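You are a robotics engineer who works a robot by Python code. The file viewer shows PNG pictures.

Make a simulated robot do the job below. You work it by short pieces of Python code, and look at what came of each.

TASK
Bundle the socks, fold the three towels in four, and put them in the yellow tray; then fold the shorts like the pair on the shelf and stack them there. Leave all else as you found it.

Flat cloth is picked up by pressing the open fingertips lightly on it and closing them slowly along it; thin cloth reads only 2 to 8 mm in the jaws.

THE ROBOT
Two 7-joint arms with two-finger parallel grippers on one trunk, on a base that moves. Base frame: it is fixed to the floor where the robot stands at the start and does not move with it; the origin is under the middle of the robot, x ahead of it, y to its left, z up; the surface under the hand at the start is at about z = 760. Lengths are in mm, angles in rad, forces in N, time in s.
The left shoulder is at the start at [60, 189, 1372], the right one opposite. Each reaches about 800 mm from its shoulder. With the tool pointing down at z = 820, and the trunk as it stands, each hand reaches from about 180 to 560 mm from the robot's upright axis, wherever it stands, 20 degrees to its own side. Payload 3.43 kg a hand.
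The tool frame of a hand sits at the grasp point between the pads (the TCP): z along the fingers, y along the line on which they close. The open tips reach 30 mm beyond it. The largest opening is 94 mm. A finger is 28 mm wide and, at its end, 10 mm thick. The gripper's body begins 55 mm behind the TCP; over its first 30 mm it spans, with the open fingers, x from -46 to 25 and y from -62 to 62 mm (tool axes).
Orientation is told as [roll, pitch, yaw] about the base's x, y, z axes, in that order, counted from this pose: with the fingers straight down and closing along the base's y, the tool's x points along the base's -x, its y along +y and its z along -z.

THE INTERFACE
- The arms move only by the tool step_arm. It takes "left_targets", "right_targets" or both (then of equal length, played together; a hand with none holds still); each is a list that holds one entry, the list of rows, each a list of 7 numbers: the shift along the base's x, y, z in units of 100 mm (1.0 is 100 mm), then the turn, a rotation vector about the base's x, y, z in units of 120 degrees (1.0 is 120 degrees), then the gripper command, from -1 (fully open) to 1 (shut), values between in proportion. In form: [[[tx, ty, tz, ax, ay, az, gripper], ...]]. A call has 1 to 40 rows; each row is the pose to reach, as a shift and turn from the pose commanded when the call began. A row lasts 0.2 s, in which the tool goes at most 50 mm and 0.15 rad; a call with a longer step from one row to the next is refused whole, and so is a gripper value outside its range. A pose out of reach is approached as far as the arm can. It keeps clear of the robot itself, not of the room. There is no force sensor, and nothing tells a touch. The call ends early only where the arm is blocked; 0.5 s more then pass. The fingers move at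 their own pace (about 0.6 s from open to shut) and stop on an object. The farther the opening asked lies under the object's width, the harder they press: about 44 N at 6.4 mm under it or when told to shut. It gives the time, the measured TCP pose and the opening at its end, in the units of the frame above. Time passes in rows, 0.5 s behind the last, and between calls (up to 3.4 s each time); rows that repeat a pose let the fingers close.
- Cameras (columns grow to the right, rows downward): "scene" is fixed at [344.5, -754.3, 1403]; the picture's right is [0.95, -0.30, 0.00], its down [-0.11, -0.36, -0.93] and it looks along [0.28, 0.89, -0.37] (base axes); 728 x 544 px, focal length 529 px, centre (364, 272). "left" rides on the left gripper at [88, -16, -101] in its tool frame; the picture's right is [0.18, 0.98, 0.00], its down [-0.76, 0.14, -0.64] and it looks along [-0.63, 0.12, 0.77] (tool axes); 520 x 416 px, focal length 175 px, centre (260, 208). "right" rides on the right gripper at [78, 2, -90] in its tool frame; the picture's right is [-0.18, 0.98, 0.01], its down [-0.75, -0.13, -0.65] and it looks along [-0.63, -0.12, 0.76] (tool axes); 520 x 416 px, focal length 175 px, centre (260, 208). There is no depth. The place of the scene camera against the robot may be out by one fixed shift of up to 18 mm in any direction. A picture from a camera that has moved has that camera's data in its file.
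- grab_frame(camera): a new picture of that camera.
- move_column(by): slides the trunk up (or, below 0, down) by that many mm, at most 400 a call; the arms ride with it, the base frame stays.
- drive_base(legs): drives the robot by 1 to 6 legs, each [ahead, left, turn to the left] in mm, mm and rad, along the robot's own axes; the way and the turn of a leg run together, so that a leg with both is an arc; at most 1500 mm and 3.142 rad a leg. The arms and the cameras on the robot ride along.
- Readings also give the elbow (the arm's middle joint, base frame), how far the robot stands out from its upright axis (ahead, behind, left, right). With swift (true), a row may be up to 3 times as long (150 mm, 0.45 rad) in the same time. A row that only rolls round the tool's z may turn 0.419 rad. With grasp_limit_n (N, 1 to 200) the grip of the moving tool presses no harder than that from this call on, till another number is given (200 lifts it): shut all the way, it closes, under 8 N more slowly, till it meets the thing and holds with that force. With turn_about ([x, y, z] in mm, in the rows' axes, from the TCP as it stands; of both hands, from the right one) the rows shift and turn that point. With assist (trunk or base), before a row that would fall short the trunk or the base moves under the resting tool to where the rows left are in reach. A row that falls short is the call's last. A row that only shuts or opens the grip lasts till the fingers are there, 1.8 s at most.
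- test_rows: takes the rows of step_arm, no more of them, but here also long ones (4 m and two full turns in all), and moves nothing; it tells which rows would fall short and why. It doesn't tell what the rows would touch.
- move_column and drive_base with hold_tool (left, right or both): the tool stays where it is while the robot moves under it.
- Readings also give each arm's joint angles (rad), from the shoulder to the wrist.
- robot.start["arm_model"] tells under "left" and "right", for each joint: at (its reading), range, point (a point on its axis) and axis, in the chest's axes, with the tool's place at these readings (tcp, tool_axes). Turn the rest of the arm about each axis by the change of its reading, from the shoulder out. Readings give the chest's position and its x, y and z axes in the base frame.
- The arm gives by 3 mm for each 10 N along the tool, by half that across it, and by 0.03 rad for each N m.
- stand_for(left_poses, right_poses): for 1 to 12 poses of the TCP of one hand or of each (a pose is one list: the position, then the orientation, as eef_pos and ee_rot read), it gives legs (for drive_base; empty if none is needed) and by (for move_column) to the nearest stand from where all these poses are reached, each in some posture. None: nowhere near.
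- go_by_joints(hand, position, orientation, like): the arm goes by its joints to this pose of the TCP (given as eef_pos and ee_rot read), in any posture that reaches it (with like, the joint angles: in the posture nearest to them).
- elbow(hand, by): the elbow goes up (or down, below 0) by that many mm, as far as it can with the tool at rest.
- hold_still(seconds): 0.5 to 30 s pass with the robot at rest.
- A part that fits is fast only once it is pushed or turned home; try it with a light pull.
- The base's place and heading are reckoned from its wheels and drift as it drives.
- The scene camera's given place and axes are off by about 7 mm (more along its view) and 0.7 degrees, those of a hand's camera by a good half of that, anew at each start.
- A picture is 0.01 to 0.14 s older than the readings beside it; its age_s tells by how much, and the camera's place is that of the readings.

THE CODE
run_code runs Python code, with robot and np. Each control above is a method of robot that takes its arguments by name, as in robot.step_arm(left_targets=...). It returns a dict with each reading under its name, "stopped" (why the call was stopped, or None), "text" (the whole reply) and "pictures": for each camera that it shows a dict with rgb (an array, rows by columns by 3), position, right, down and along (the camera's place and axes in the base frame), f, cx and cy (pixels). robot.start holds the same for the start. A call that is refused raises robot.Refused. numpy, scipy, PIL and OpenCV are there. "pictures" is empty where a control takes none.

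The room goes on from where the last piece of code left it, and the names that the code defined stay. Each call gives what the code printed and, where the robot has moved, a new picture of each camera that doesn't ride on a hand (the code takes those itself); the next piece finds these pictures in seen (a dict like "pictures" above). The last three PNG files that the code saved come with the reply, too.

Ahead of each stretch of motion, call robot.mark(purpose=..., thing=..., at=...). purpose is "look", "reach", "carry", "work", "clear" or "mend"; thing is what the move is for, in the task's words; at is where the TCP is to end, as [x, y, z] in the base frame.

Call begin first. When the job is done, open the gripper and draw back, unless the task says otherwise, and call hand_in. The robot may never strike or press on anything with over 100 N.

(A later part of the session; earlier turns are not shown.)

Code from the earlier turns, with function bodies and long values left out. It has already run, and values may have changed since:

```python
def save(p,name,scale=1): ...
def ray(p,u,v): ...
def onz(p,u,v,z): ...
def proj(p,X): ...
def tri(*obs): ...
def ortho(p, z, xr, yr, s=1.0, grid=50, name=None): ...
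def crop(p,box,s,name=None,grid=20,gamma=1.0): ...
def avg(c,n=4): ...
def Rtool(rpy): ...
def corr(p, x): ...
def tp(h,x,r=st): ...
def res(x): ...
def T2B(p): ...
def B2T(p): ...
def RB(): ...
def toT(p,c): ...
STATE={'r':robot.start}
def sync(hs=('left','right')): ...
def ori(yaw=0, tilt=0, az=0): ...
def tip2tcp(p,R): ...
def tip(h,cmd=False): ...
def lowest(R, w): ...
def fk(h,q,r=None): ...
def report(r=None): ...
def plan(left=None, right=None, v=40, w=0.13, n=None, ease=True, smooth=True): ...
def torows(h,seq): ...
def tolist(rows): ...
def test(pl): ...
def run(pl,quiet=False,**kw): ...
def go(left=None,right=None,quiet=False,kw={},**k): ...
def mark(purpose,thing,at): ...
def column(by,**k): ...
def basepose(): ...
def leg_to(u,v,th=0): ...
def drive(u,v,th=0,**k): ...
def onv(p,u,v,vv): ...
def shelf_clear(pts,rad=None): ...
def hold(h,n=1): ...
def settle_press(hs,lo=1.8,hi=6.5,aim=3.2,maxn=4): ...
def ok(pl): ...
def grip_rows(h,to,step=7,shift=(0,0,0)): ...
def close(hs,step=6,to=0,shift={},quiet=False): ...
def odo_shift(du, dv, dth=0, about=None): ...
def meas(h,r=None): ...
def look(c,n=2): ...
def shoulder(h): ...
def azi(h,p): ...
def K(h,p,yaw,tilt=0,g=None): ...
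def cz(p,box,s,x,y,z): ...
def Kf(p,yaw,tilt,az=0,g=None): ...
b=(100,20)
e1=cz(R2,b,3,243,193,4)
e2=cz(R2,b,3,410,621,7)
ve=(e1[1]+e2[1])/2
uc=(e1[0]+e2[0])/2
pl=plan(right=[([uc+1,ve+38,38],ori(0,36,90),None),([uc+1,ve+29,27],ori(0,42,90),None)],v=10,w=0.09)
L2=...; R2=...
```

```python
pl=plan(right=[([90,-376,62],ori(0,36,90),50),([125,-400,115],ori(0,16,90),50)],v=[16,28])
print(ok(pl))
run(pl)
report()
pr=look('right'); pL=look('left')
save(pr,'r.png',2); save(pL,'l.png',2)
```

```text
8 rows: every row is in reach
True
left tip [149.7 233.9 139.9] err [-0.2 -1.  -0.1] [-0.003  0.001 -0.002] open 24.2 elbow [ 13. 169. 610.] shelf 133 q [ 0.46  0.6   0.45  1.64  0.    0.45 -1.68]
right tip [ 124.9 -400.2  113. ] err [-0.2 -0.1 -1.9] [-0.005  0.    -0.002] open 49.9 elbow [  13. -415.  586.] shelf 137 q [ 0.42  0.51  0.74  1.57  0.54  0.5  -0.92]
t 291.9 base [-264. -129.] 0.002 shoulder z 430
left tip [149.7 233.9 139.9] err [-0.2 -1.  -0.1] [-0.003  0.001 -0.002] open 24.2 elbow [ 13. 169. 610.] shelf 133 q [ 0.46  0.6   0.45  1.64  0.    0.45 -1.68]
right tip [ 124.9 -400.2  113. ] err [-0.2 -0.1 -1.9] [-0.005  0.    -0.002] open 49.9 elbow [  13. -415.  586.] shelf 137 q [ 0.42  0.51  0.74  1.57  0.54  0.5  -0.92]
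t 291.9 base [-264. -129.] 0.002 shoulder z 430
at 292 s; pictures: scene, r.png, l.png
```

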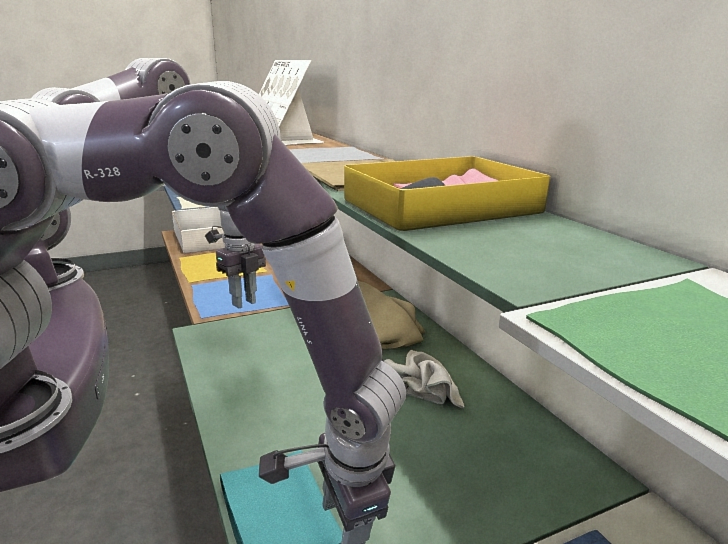

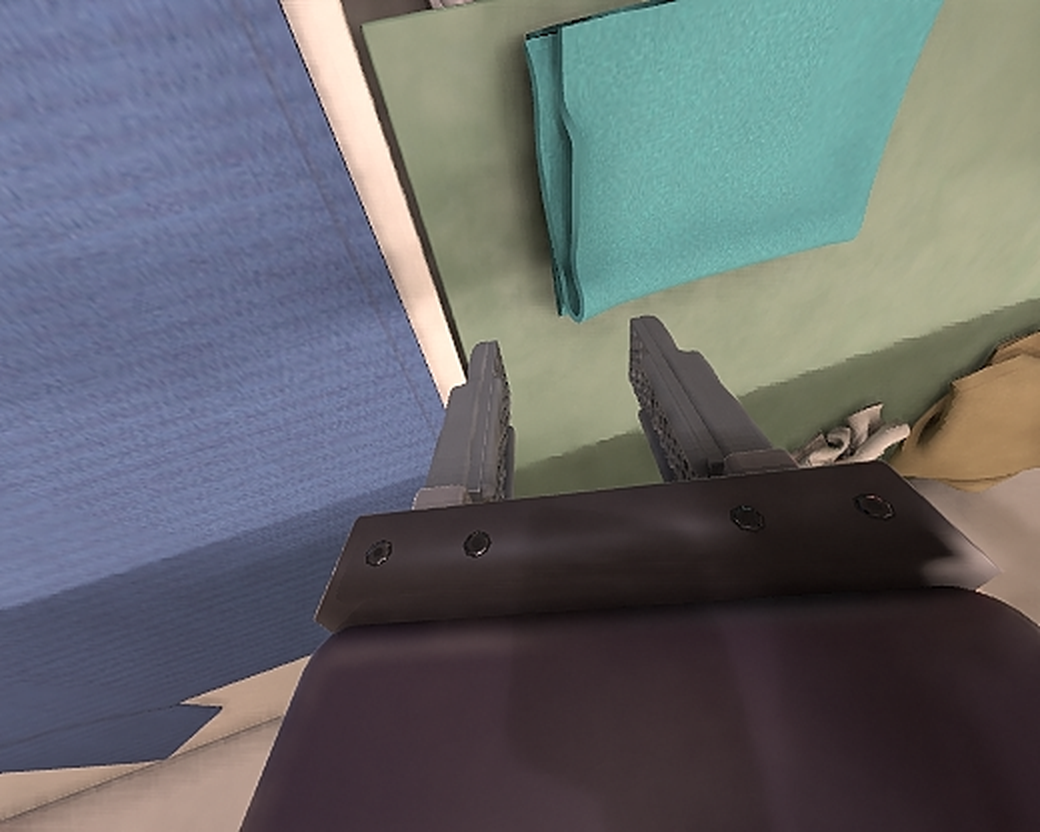

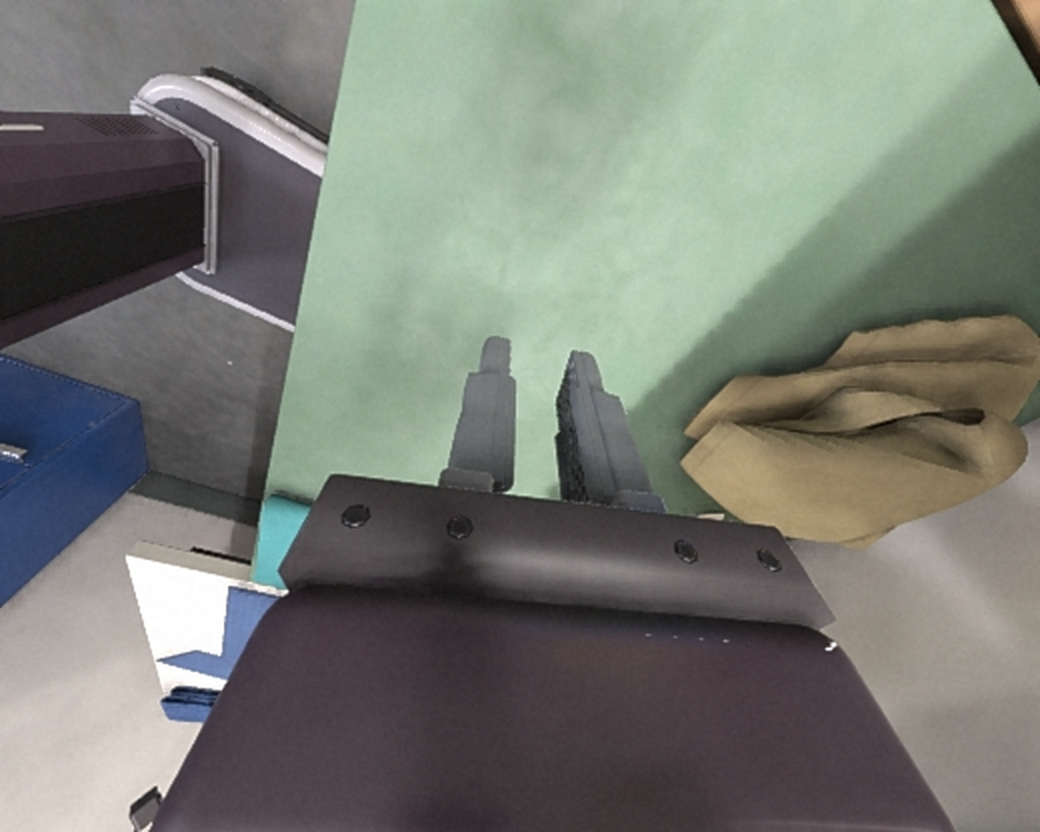

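```python
ps=toT(seen['scene'],'scene')
ortho(pr,12,(-20,240),(-420,-80),3,name='o1.png')
ortho(ps,12,(-20,240),(-420,-80),3,name='o2.png')
```

```text
at 292 s; pictures: o1.png, o2.png
```

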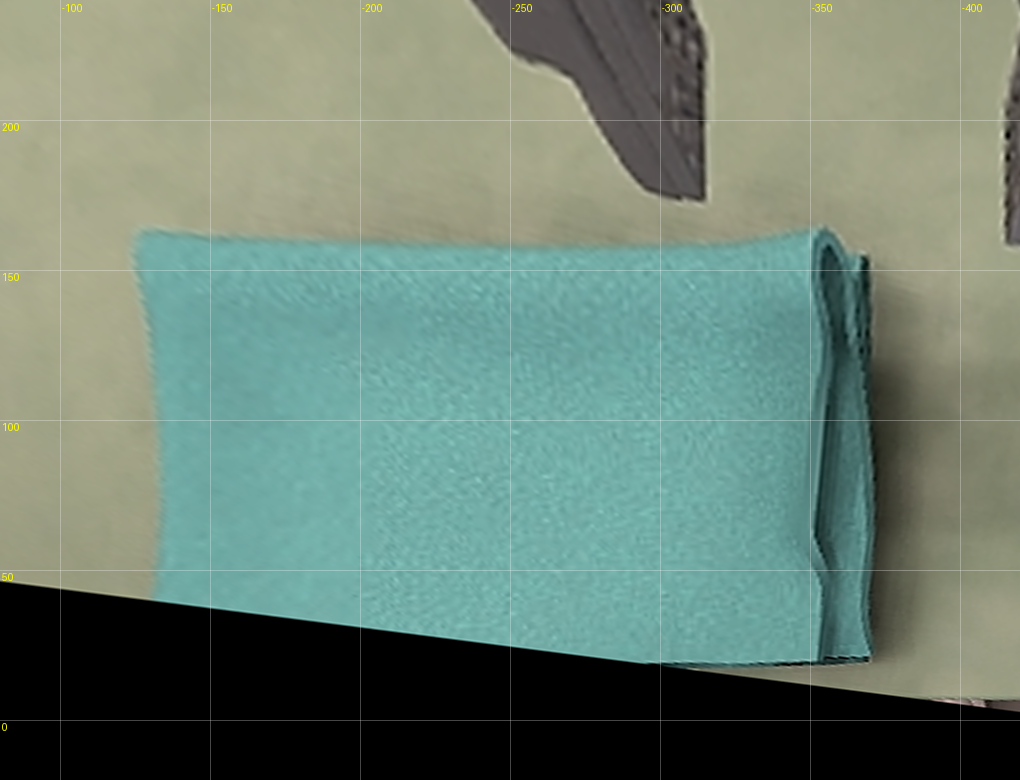

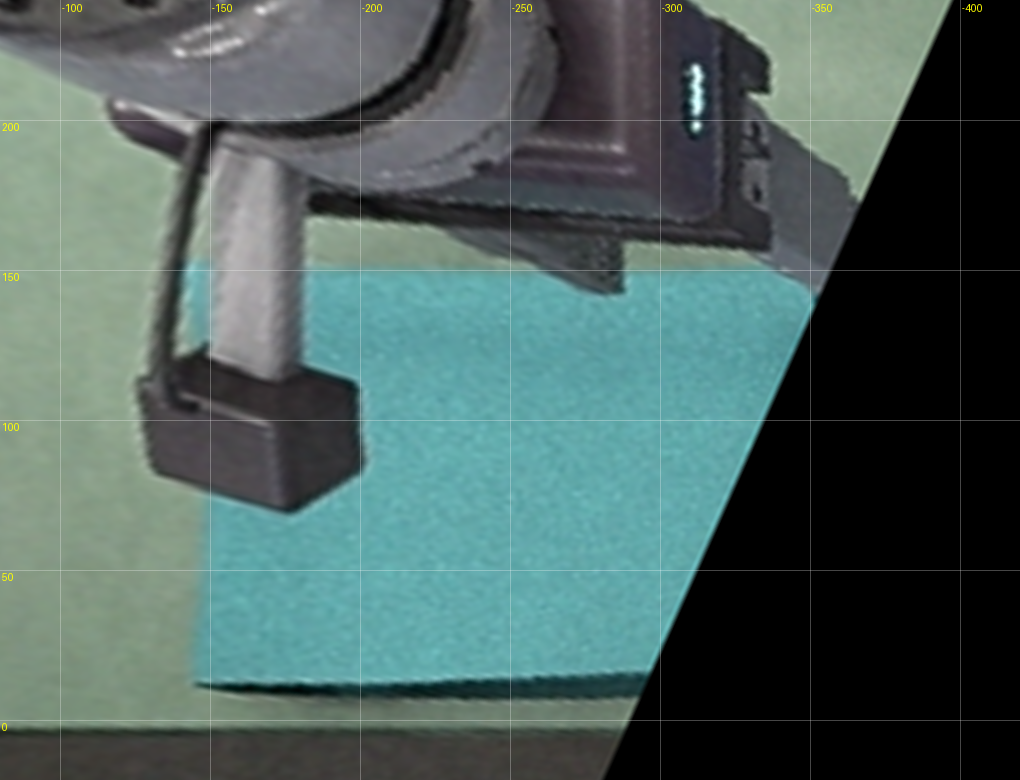

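```python
mark('reach','teal towel',[88,-162,6])
pl=plan(left=[([165,40,125],ori(-35,4,-40),40),([100,-140,75],ori(0,9,-90),52),([89,-158,52],ori(0,9,-90),52)],v=[45,40,20])
print(ok(pl))
run(pl)
pL=look('left'); save(pL,'l.png',2)
ortho(pL,14,(-20,240),(-420,-80),3,name='o1.png')
```

```text
13 rows: every row is in reach
True
left tip [  88.8 -157.9   52. ] err [-0.1  0.1 -0. ] [ 0.     0.001 -0.002] open 51.7 elbow [ 13. -75. 549.] shelf 204 q [-0.55  0.64  0.76  1.54  0.87  0.18 -0.31]
right tip [ 124.7 -401.2  112.8] err [-0.3 -1.1 -2.1] [-0.003  0.    -0.002] open 49.9 elbow [  13. -416.  586.] shelf 137 q [ 0.42  0.51  0.74  1.57  0.54  0.5  -0.92]
t 295.6 base [-264. -129.] 0.002 shoulder z 430
at 296 s; pictures: scene, l.png, o1.png
```

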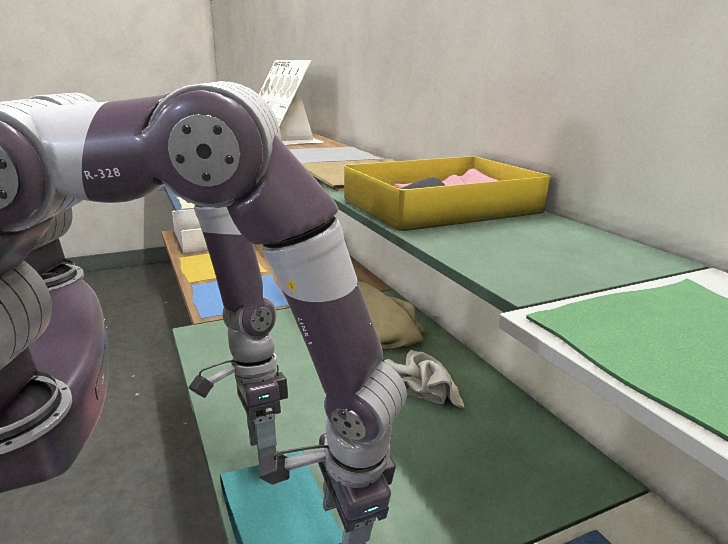

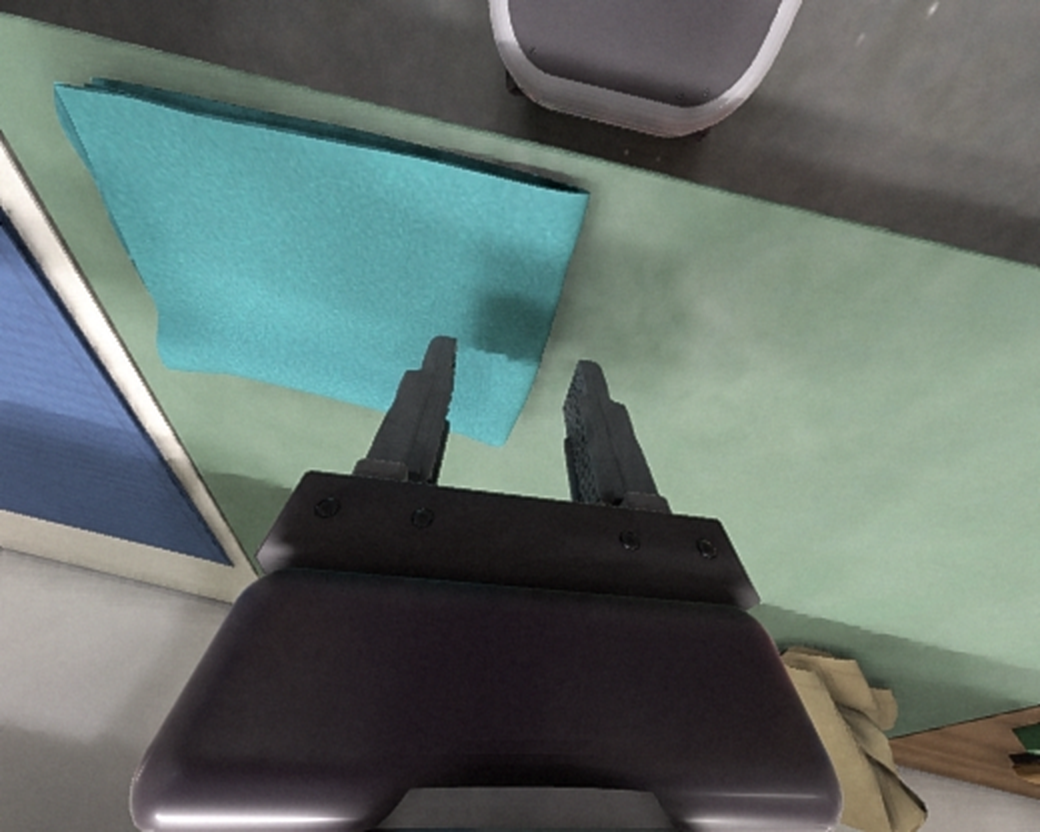

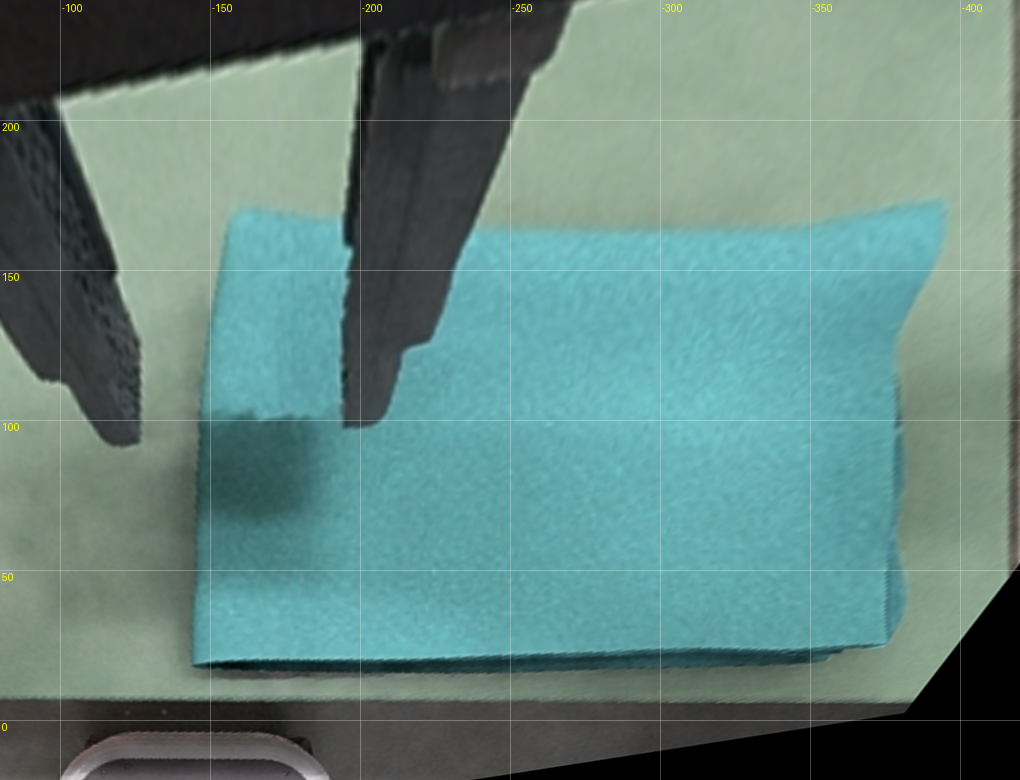

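```python
pl=plan(left=[([89,-165,22],None,None),([89,-166,6],None,None)],v=[18,8])
run(pl,quiet=True)
settle_press(['left'])
close(['left'],shift={'left':(0,-16,-2)})
pL=look('left'); save(pL,'l.png',2)
```

```text
pressed: {'left': (np.float64(8.7), np.float64(2.7))}
left tip [  89.9 -181.2    9.8] err [0.8 0.7 5.8] [ 0.002 -0.004  0.005] open 14.3 elbow [ 16. -96. 508.] shelf 209 q [-0.61  0.8   0.76  1.39  0.91  0.16 -0.28]
right tip [ 124.5 -400.6  113.2] err [-0.5 -0.4 -1.7] [-0.005  0.    -0.002] open 49.9 elbow [  12. -415.  586.] shelf 137 q [ 0.42  0.51  0.73  1.57  0.54  0.5  -0.92]
t 299.2 base [-264. -129.] 0.002 shoulder z 430
at 299 s; pictures: scene, l.png
```

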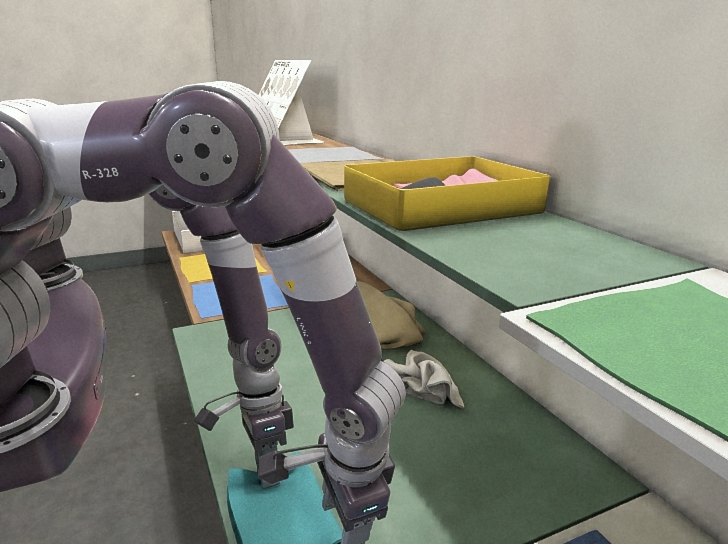

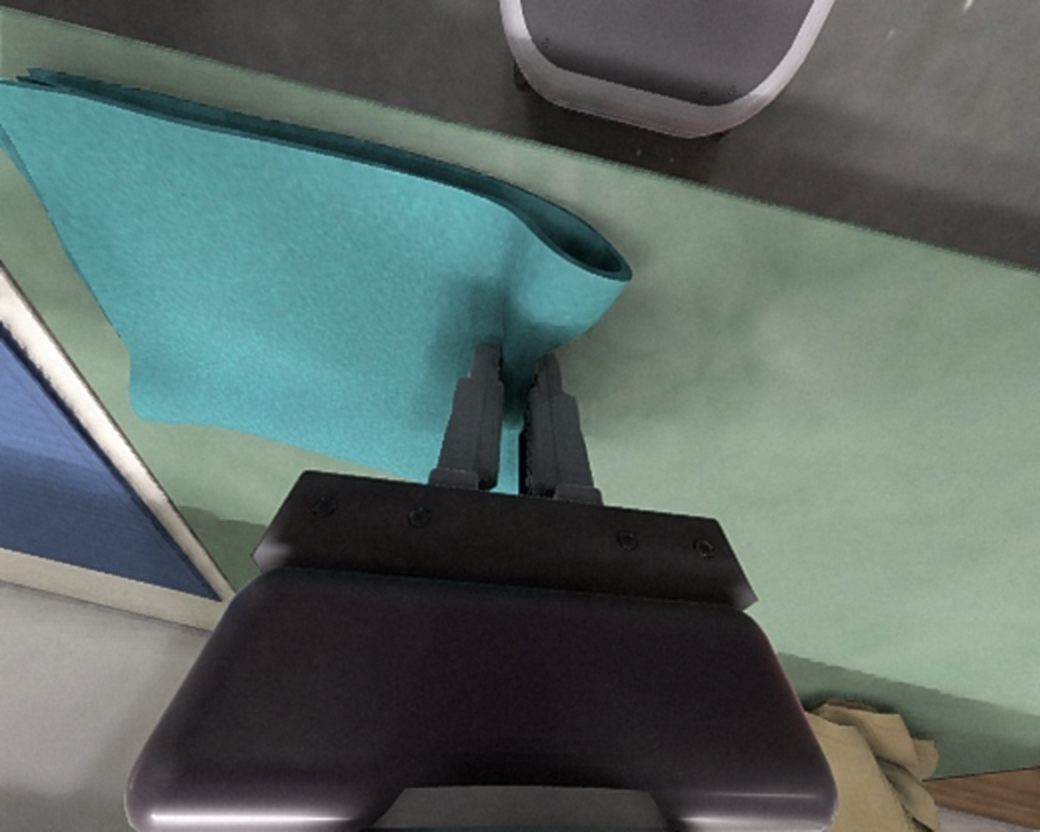

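```python
mark('carry','teal towel',[590,18,440])
pl=plan(left=[([96,-186,60],ori(-3,6,-60),None),([125,-170,160],ori(-22,6,-35),None),K('left',[168,-110,250],-45,8)],v=[22,34,38])
print(ok(pl))
run(pl)
pL=look('left'); save(pL,'l.png',2)
pr=look('right'); save(pr,'r.png',2)
```

```text
11 rows: every row is in reach
True
left tip [ 167.8 -110.1  250.2] err [-0.2 -0.2  0.2] [0.002 0.    0.01 ] open 9.1 elbow [-34. -20. 689.] shelf 134 q [-0.43  0.56 -0.08  2.03 -0.01  0.49 -0.34]
right tip [ 124.8 -401.1  112.8] err [-0.2 -1.  -2.1] [-0.003  0.    -0.002] open 49.9 elbow [  13. -416.  586.] shelf 137 q [ 0.42  0.51  0.74  1.57  0.54  0.5  -0.92]
t 302.0 base [-264. -129.] 0.002 shoulder z 430
at 304 s; pictures: scene, l.png, r.png
```

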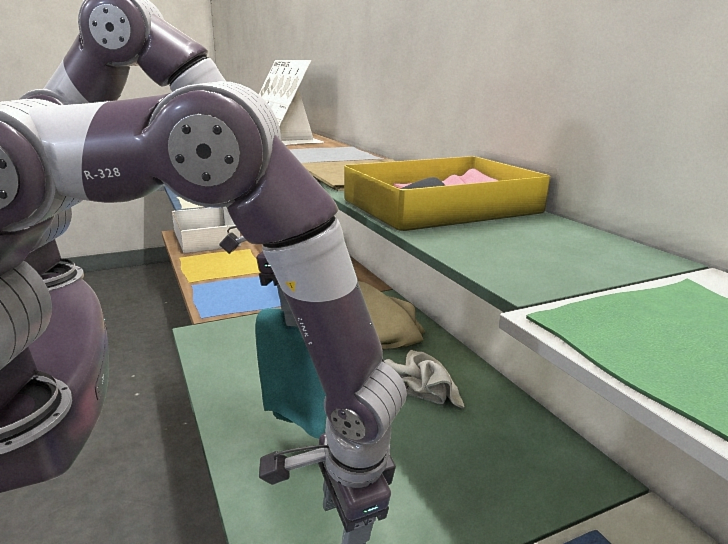

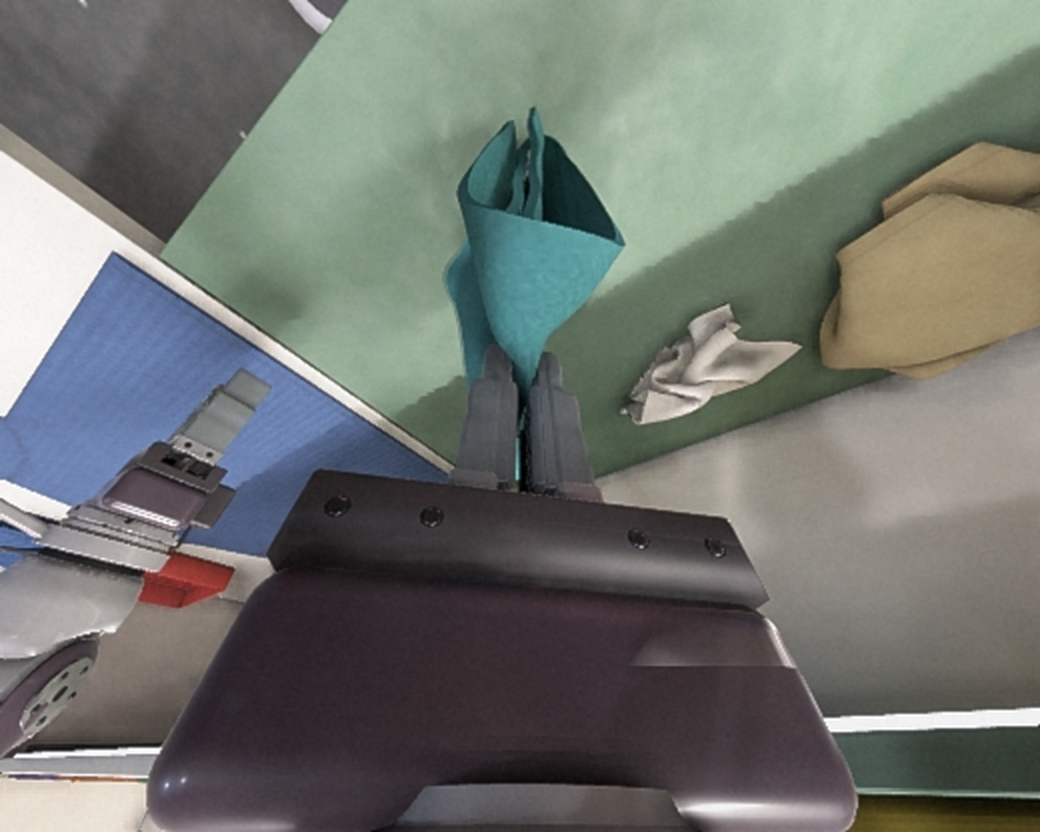

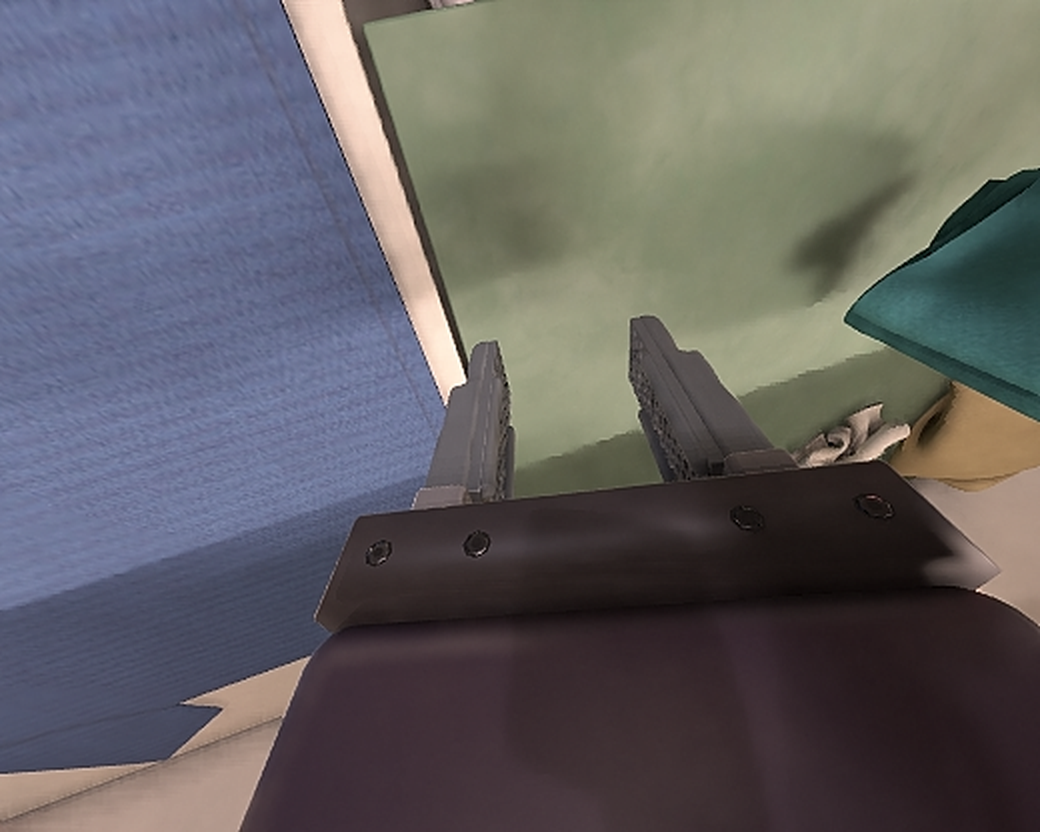

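```python
ps=look('scene',3)
crop(ps,(230,260,370,470),5,'c1.png',gamma=0.6)
crop(pL,(200,40,330,220),6,'c2.png',gamma=0.6)
crop(pr,(400,60,520,230),6,'c3.png',gamma=0.6)
```

```text
at 304 s; pictures: c1.png, c2.png, c3.png
```

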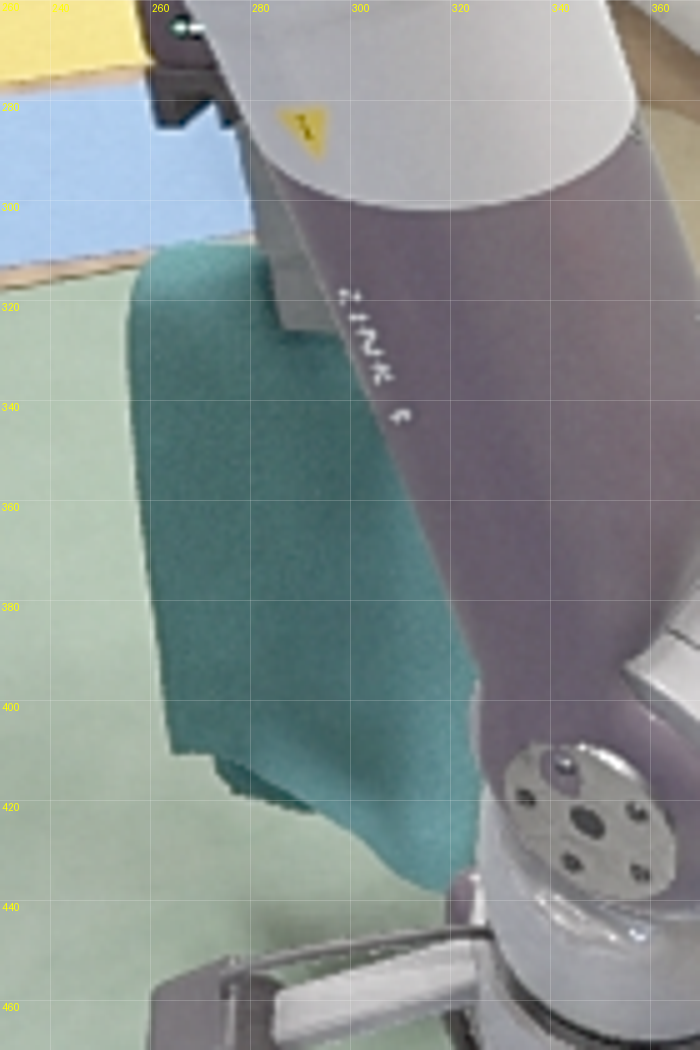

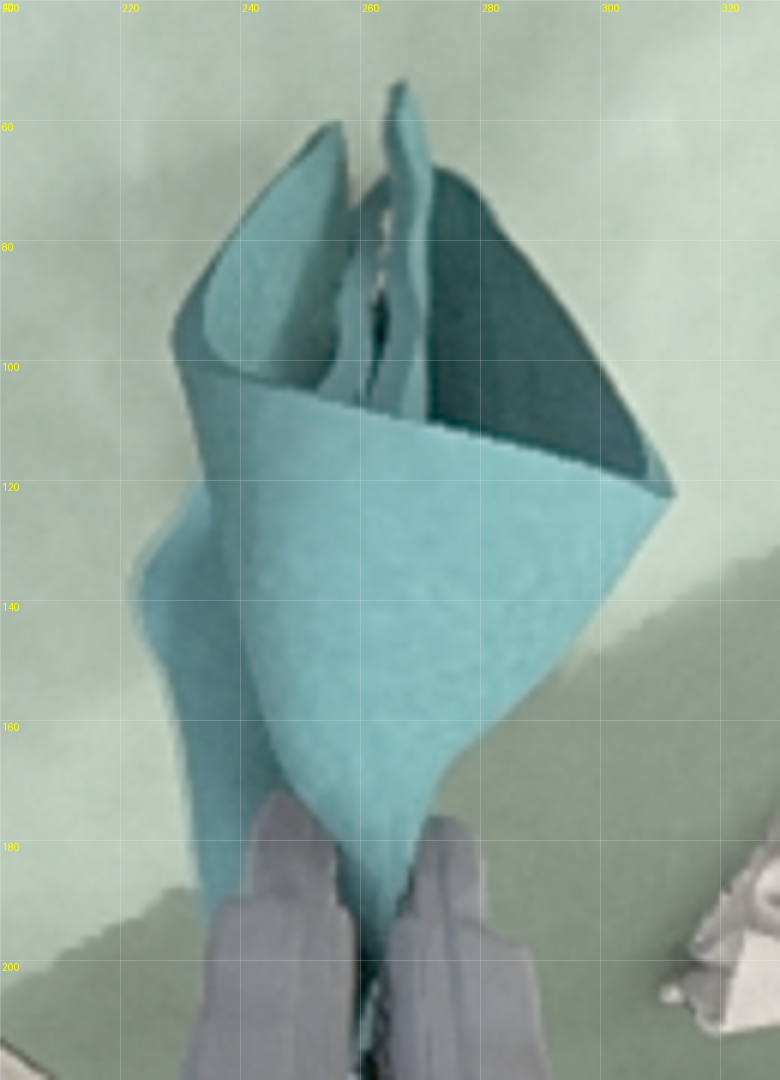

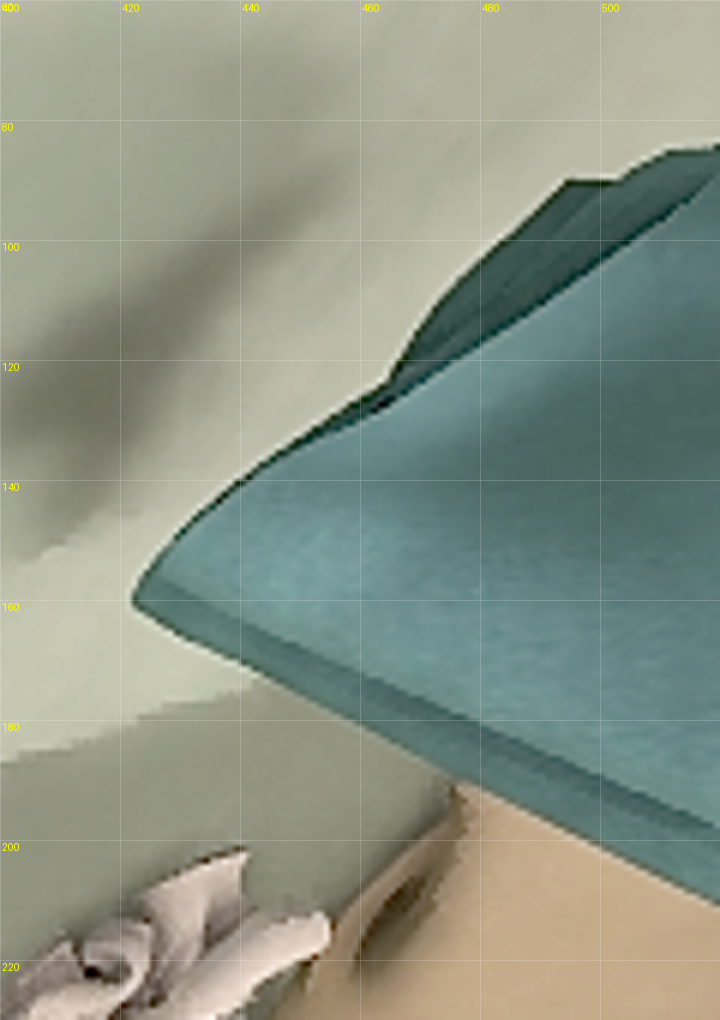

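```python
column(212)
pl=plan(left=[K('left',[178,-40,560],-70,14),K('left',[185,18,665],-90,22)],v=36)
print(ok(pl))
run(pl,quiet=True)
drive(-150,-130)
pL=look('left'); save(pL,'l.png',2)
ortho(pL,420,(300,680),(-180,140),3,name='o1.png')
```

```text
left tip [ 168.3 -110.2  461.1] err [0. 0. 0.] [0. 0. 0.] open 9.1 elbow [-31. -21. 902.] shelf 253 q [-0.43  0.6  -0.13  2.06 -0.    0.47 -0.35]
right tip [ 125.  -401.   324.4] err [0. 0. 0.] [0. 0. 0.] open 49.9 elbow [  16. -417.  799.] shelf 152 q [ 0.42  0.52  0.73  1.57  0.55  0.5  -0.93]
t 306.8 base [-264. -129.] 0.002 shoulder z 644
9 rows: every row is in reach
True
left tip [294.5  15.6 665. ] err [0. 0. 0.] [0. 0. 0.] open 9.1 elbow [-57.  54. 964.] shelf 399 q [-0.11  0.15 -0.28  2.1   0.    0.78 -1.47]
right tip [ 234.5 -403.   325.1] err [0. 0. 0.] [0. 0. 0.] open 49.9 elbow [ 125. -418.  799.] shelf 70 q [ 0.42  0.52  0.73  1.57  0.55  0.5  -0.92]
t 312.3 base [-154. -129.] 0.002 shoulder z 644
at 314 s; pictures: scene, l.png, o1.png
```

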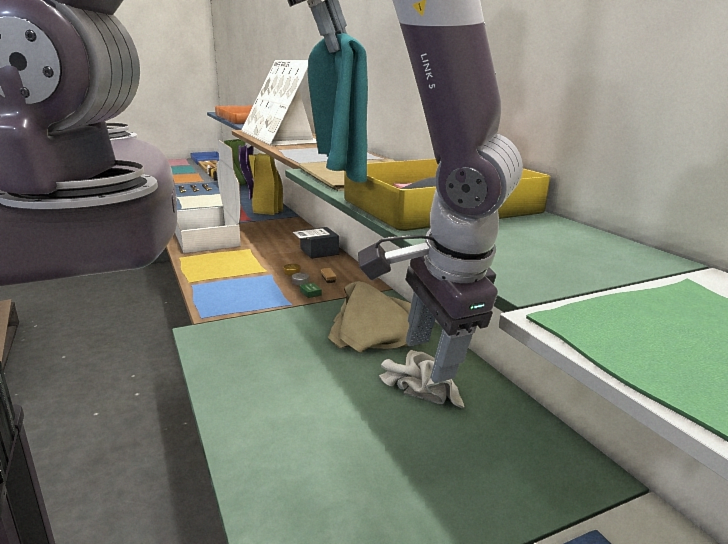

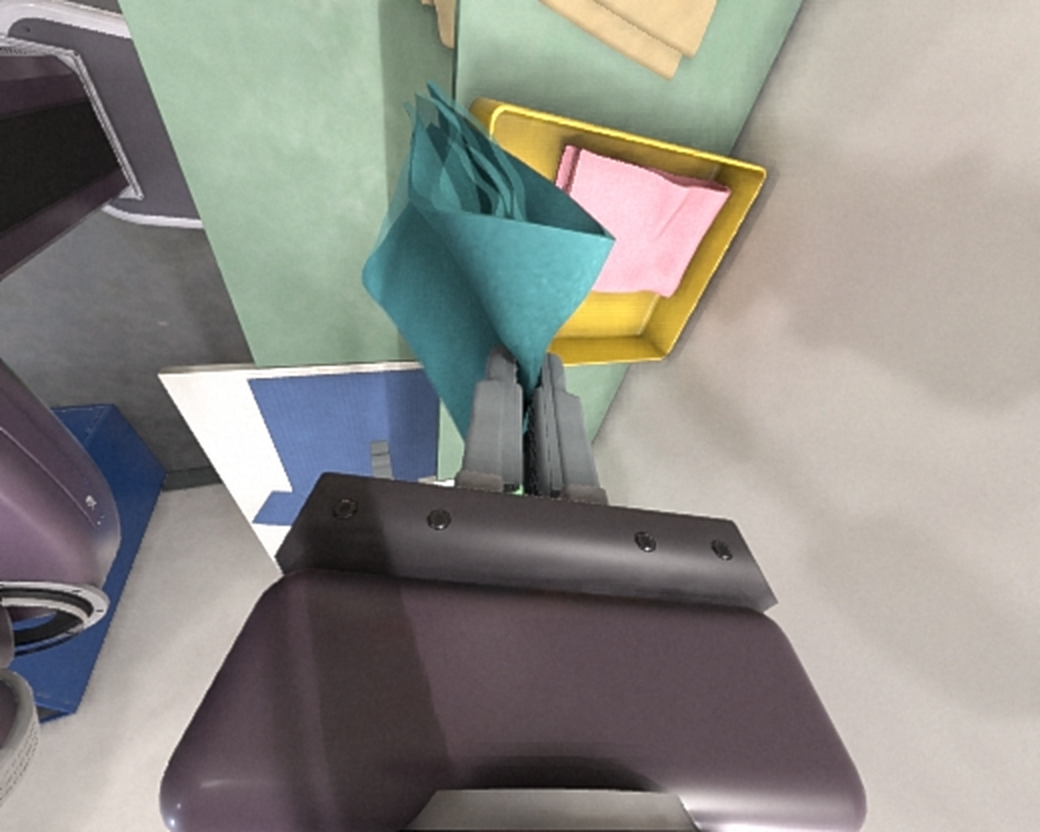

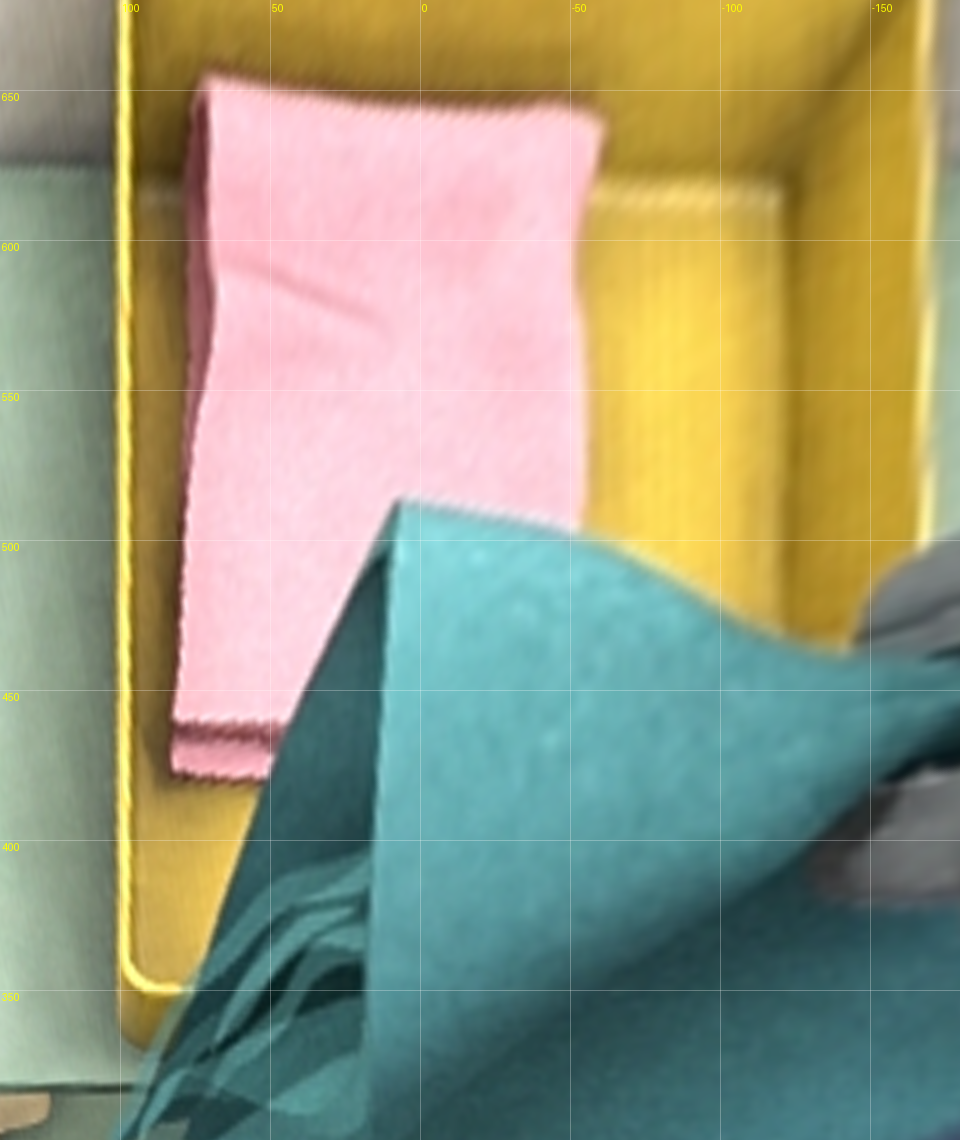

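```python
ks=[Kf([372,14,676],-90,20),Kf([420,14,640],-90,20),Kf([484,14,580],-90,21),Kf([550,14,505],-90,25),Kf([584,14,446],-90,26)]
pl=plan(left=ks,v=[30,26,26,24,16])
print(ok(pl))
run(pl)
pL=look('left'); save(pL,'l.png',2)
```

```text
19 rows: every row is in reach
True
left tip [582.4  14.4 446.9] err [-1.5  0.5  0.9] [-0.002  0.005  0.   ] open 8.8 elbow [213.  35. 729.] shelf 169 q [-0.08  1.31 -0.22  0.84 -0.04  0.76 -1.47]
right tip [ 233.3 -402.9  325.3] err [-1.2  0.1  0.2] [0. 0. 0.] open 49.9 elbow [ 124. -418.  800.] shelf 71 q [ 0.42  0.52  0.73  1.57  0.55  0.5  -0.93]
t 320.8 base [-154. -129.] 0.002 shoulder z 644
at 321 s; pictures: scene, l.png
```

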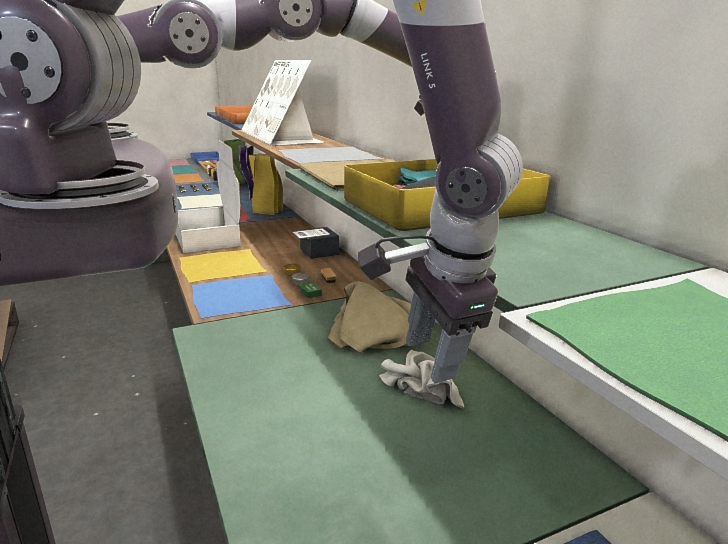

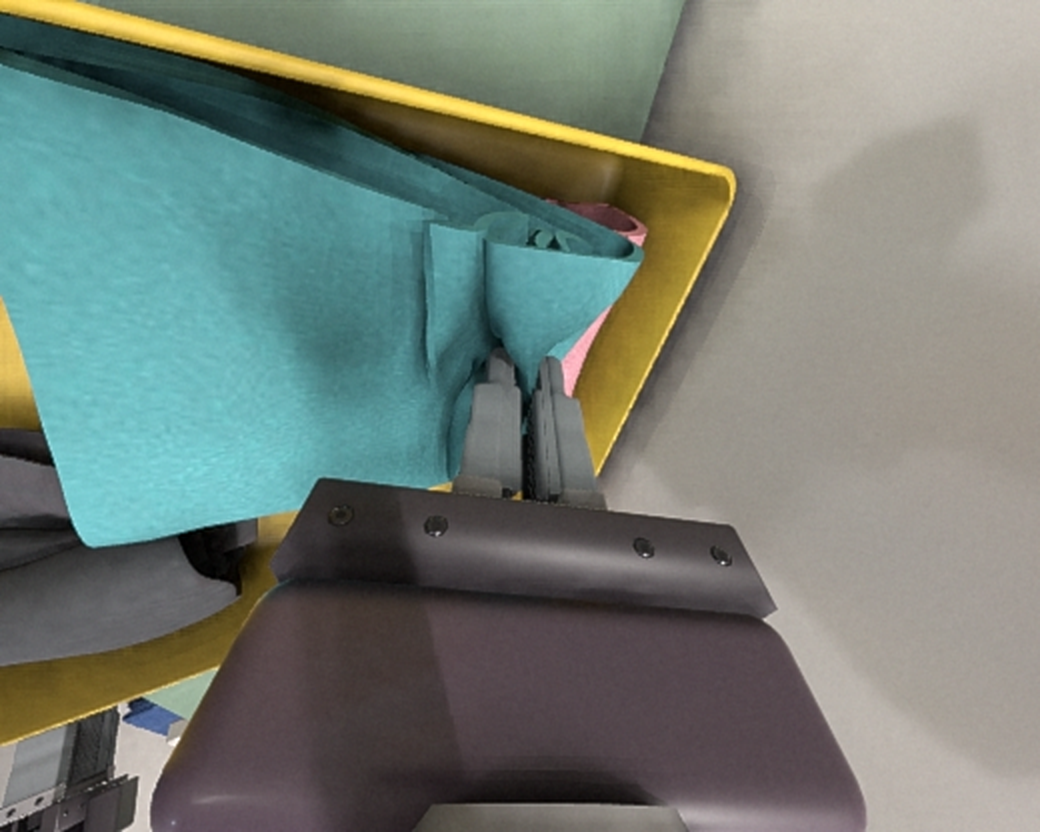

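```python
mark('clear','teal towel',[500,14,580])
close(['left'],step=12,to=48,shift={'left':(10,0,14)},quiet=True)
pl=plan(left=[Kf([580,14,500],-90,26),Kf([500,14,580],-90,22)],v=[20,36])
run(pl)
pL=look('left'); save(pL,'l.png',2)
ortho(pL,435,(300,680),(-180,140),3,name='o1.png')
```

```text
left tip [498.7  14.  579.7] err [-1.3 -0.  -0.3] [-0.001 -0.     0.003] open 47.8 elbow [143.  38. 860.] shelf 306 q [-0.09  0.84 -0.21  1.28 -0.04  0.86 -1.46]
right tip [ 234.  -403.   325.3] err [-0.5 -0.   0.2] [0. 0. 0.] open 49.9 elbow [ 124. -418.  799.] shelf 70 q [ 0.42  0.52  0.72  1.57  0.55  0.5  -0.92]
t 324.1 base [-154. -129.] 0.002 shoulder z 644
at 324 s; pictures: scene, l.png, o1.png
```

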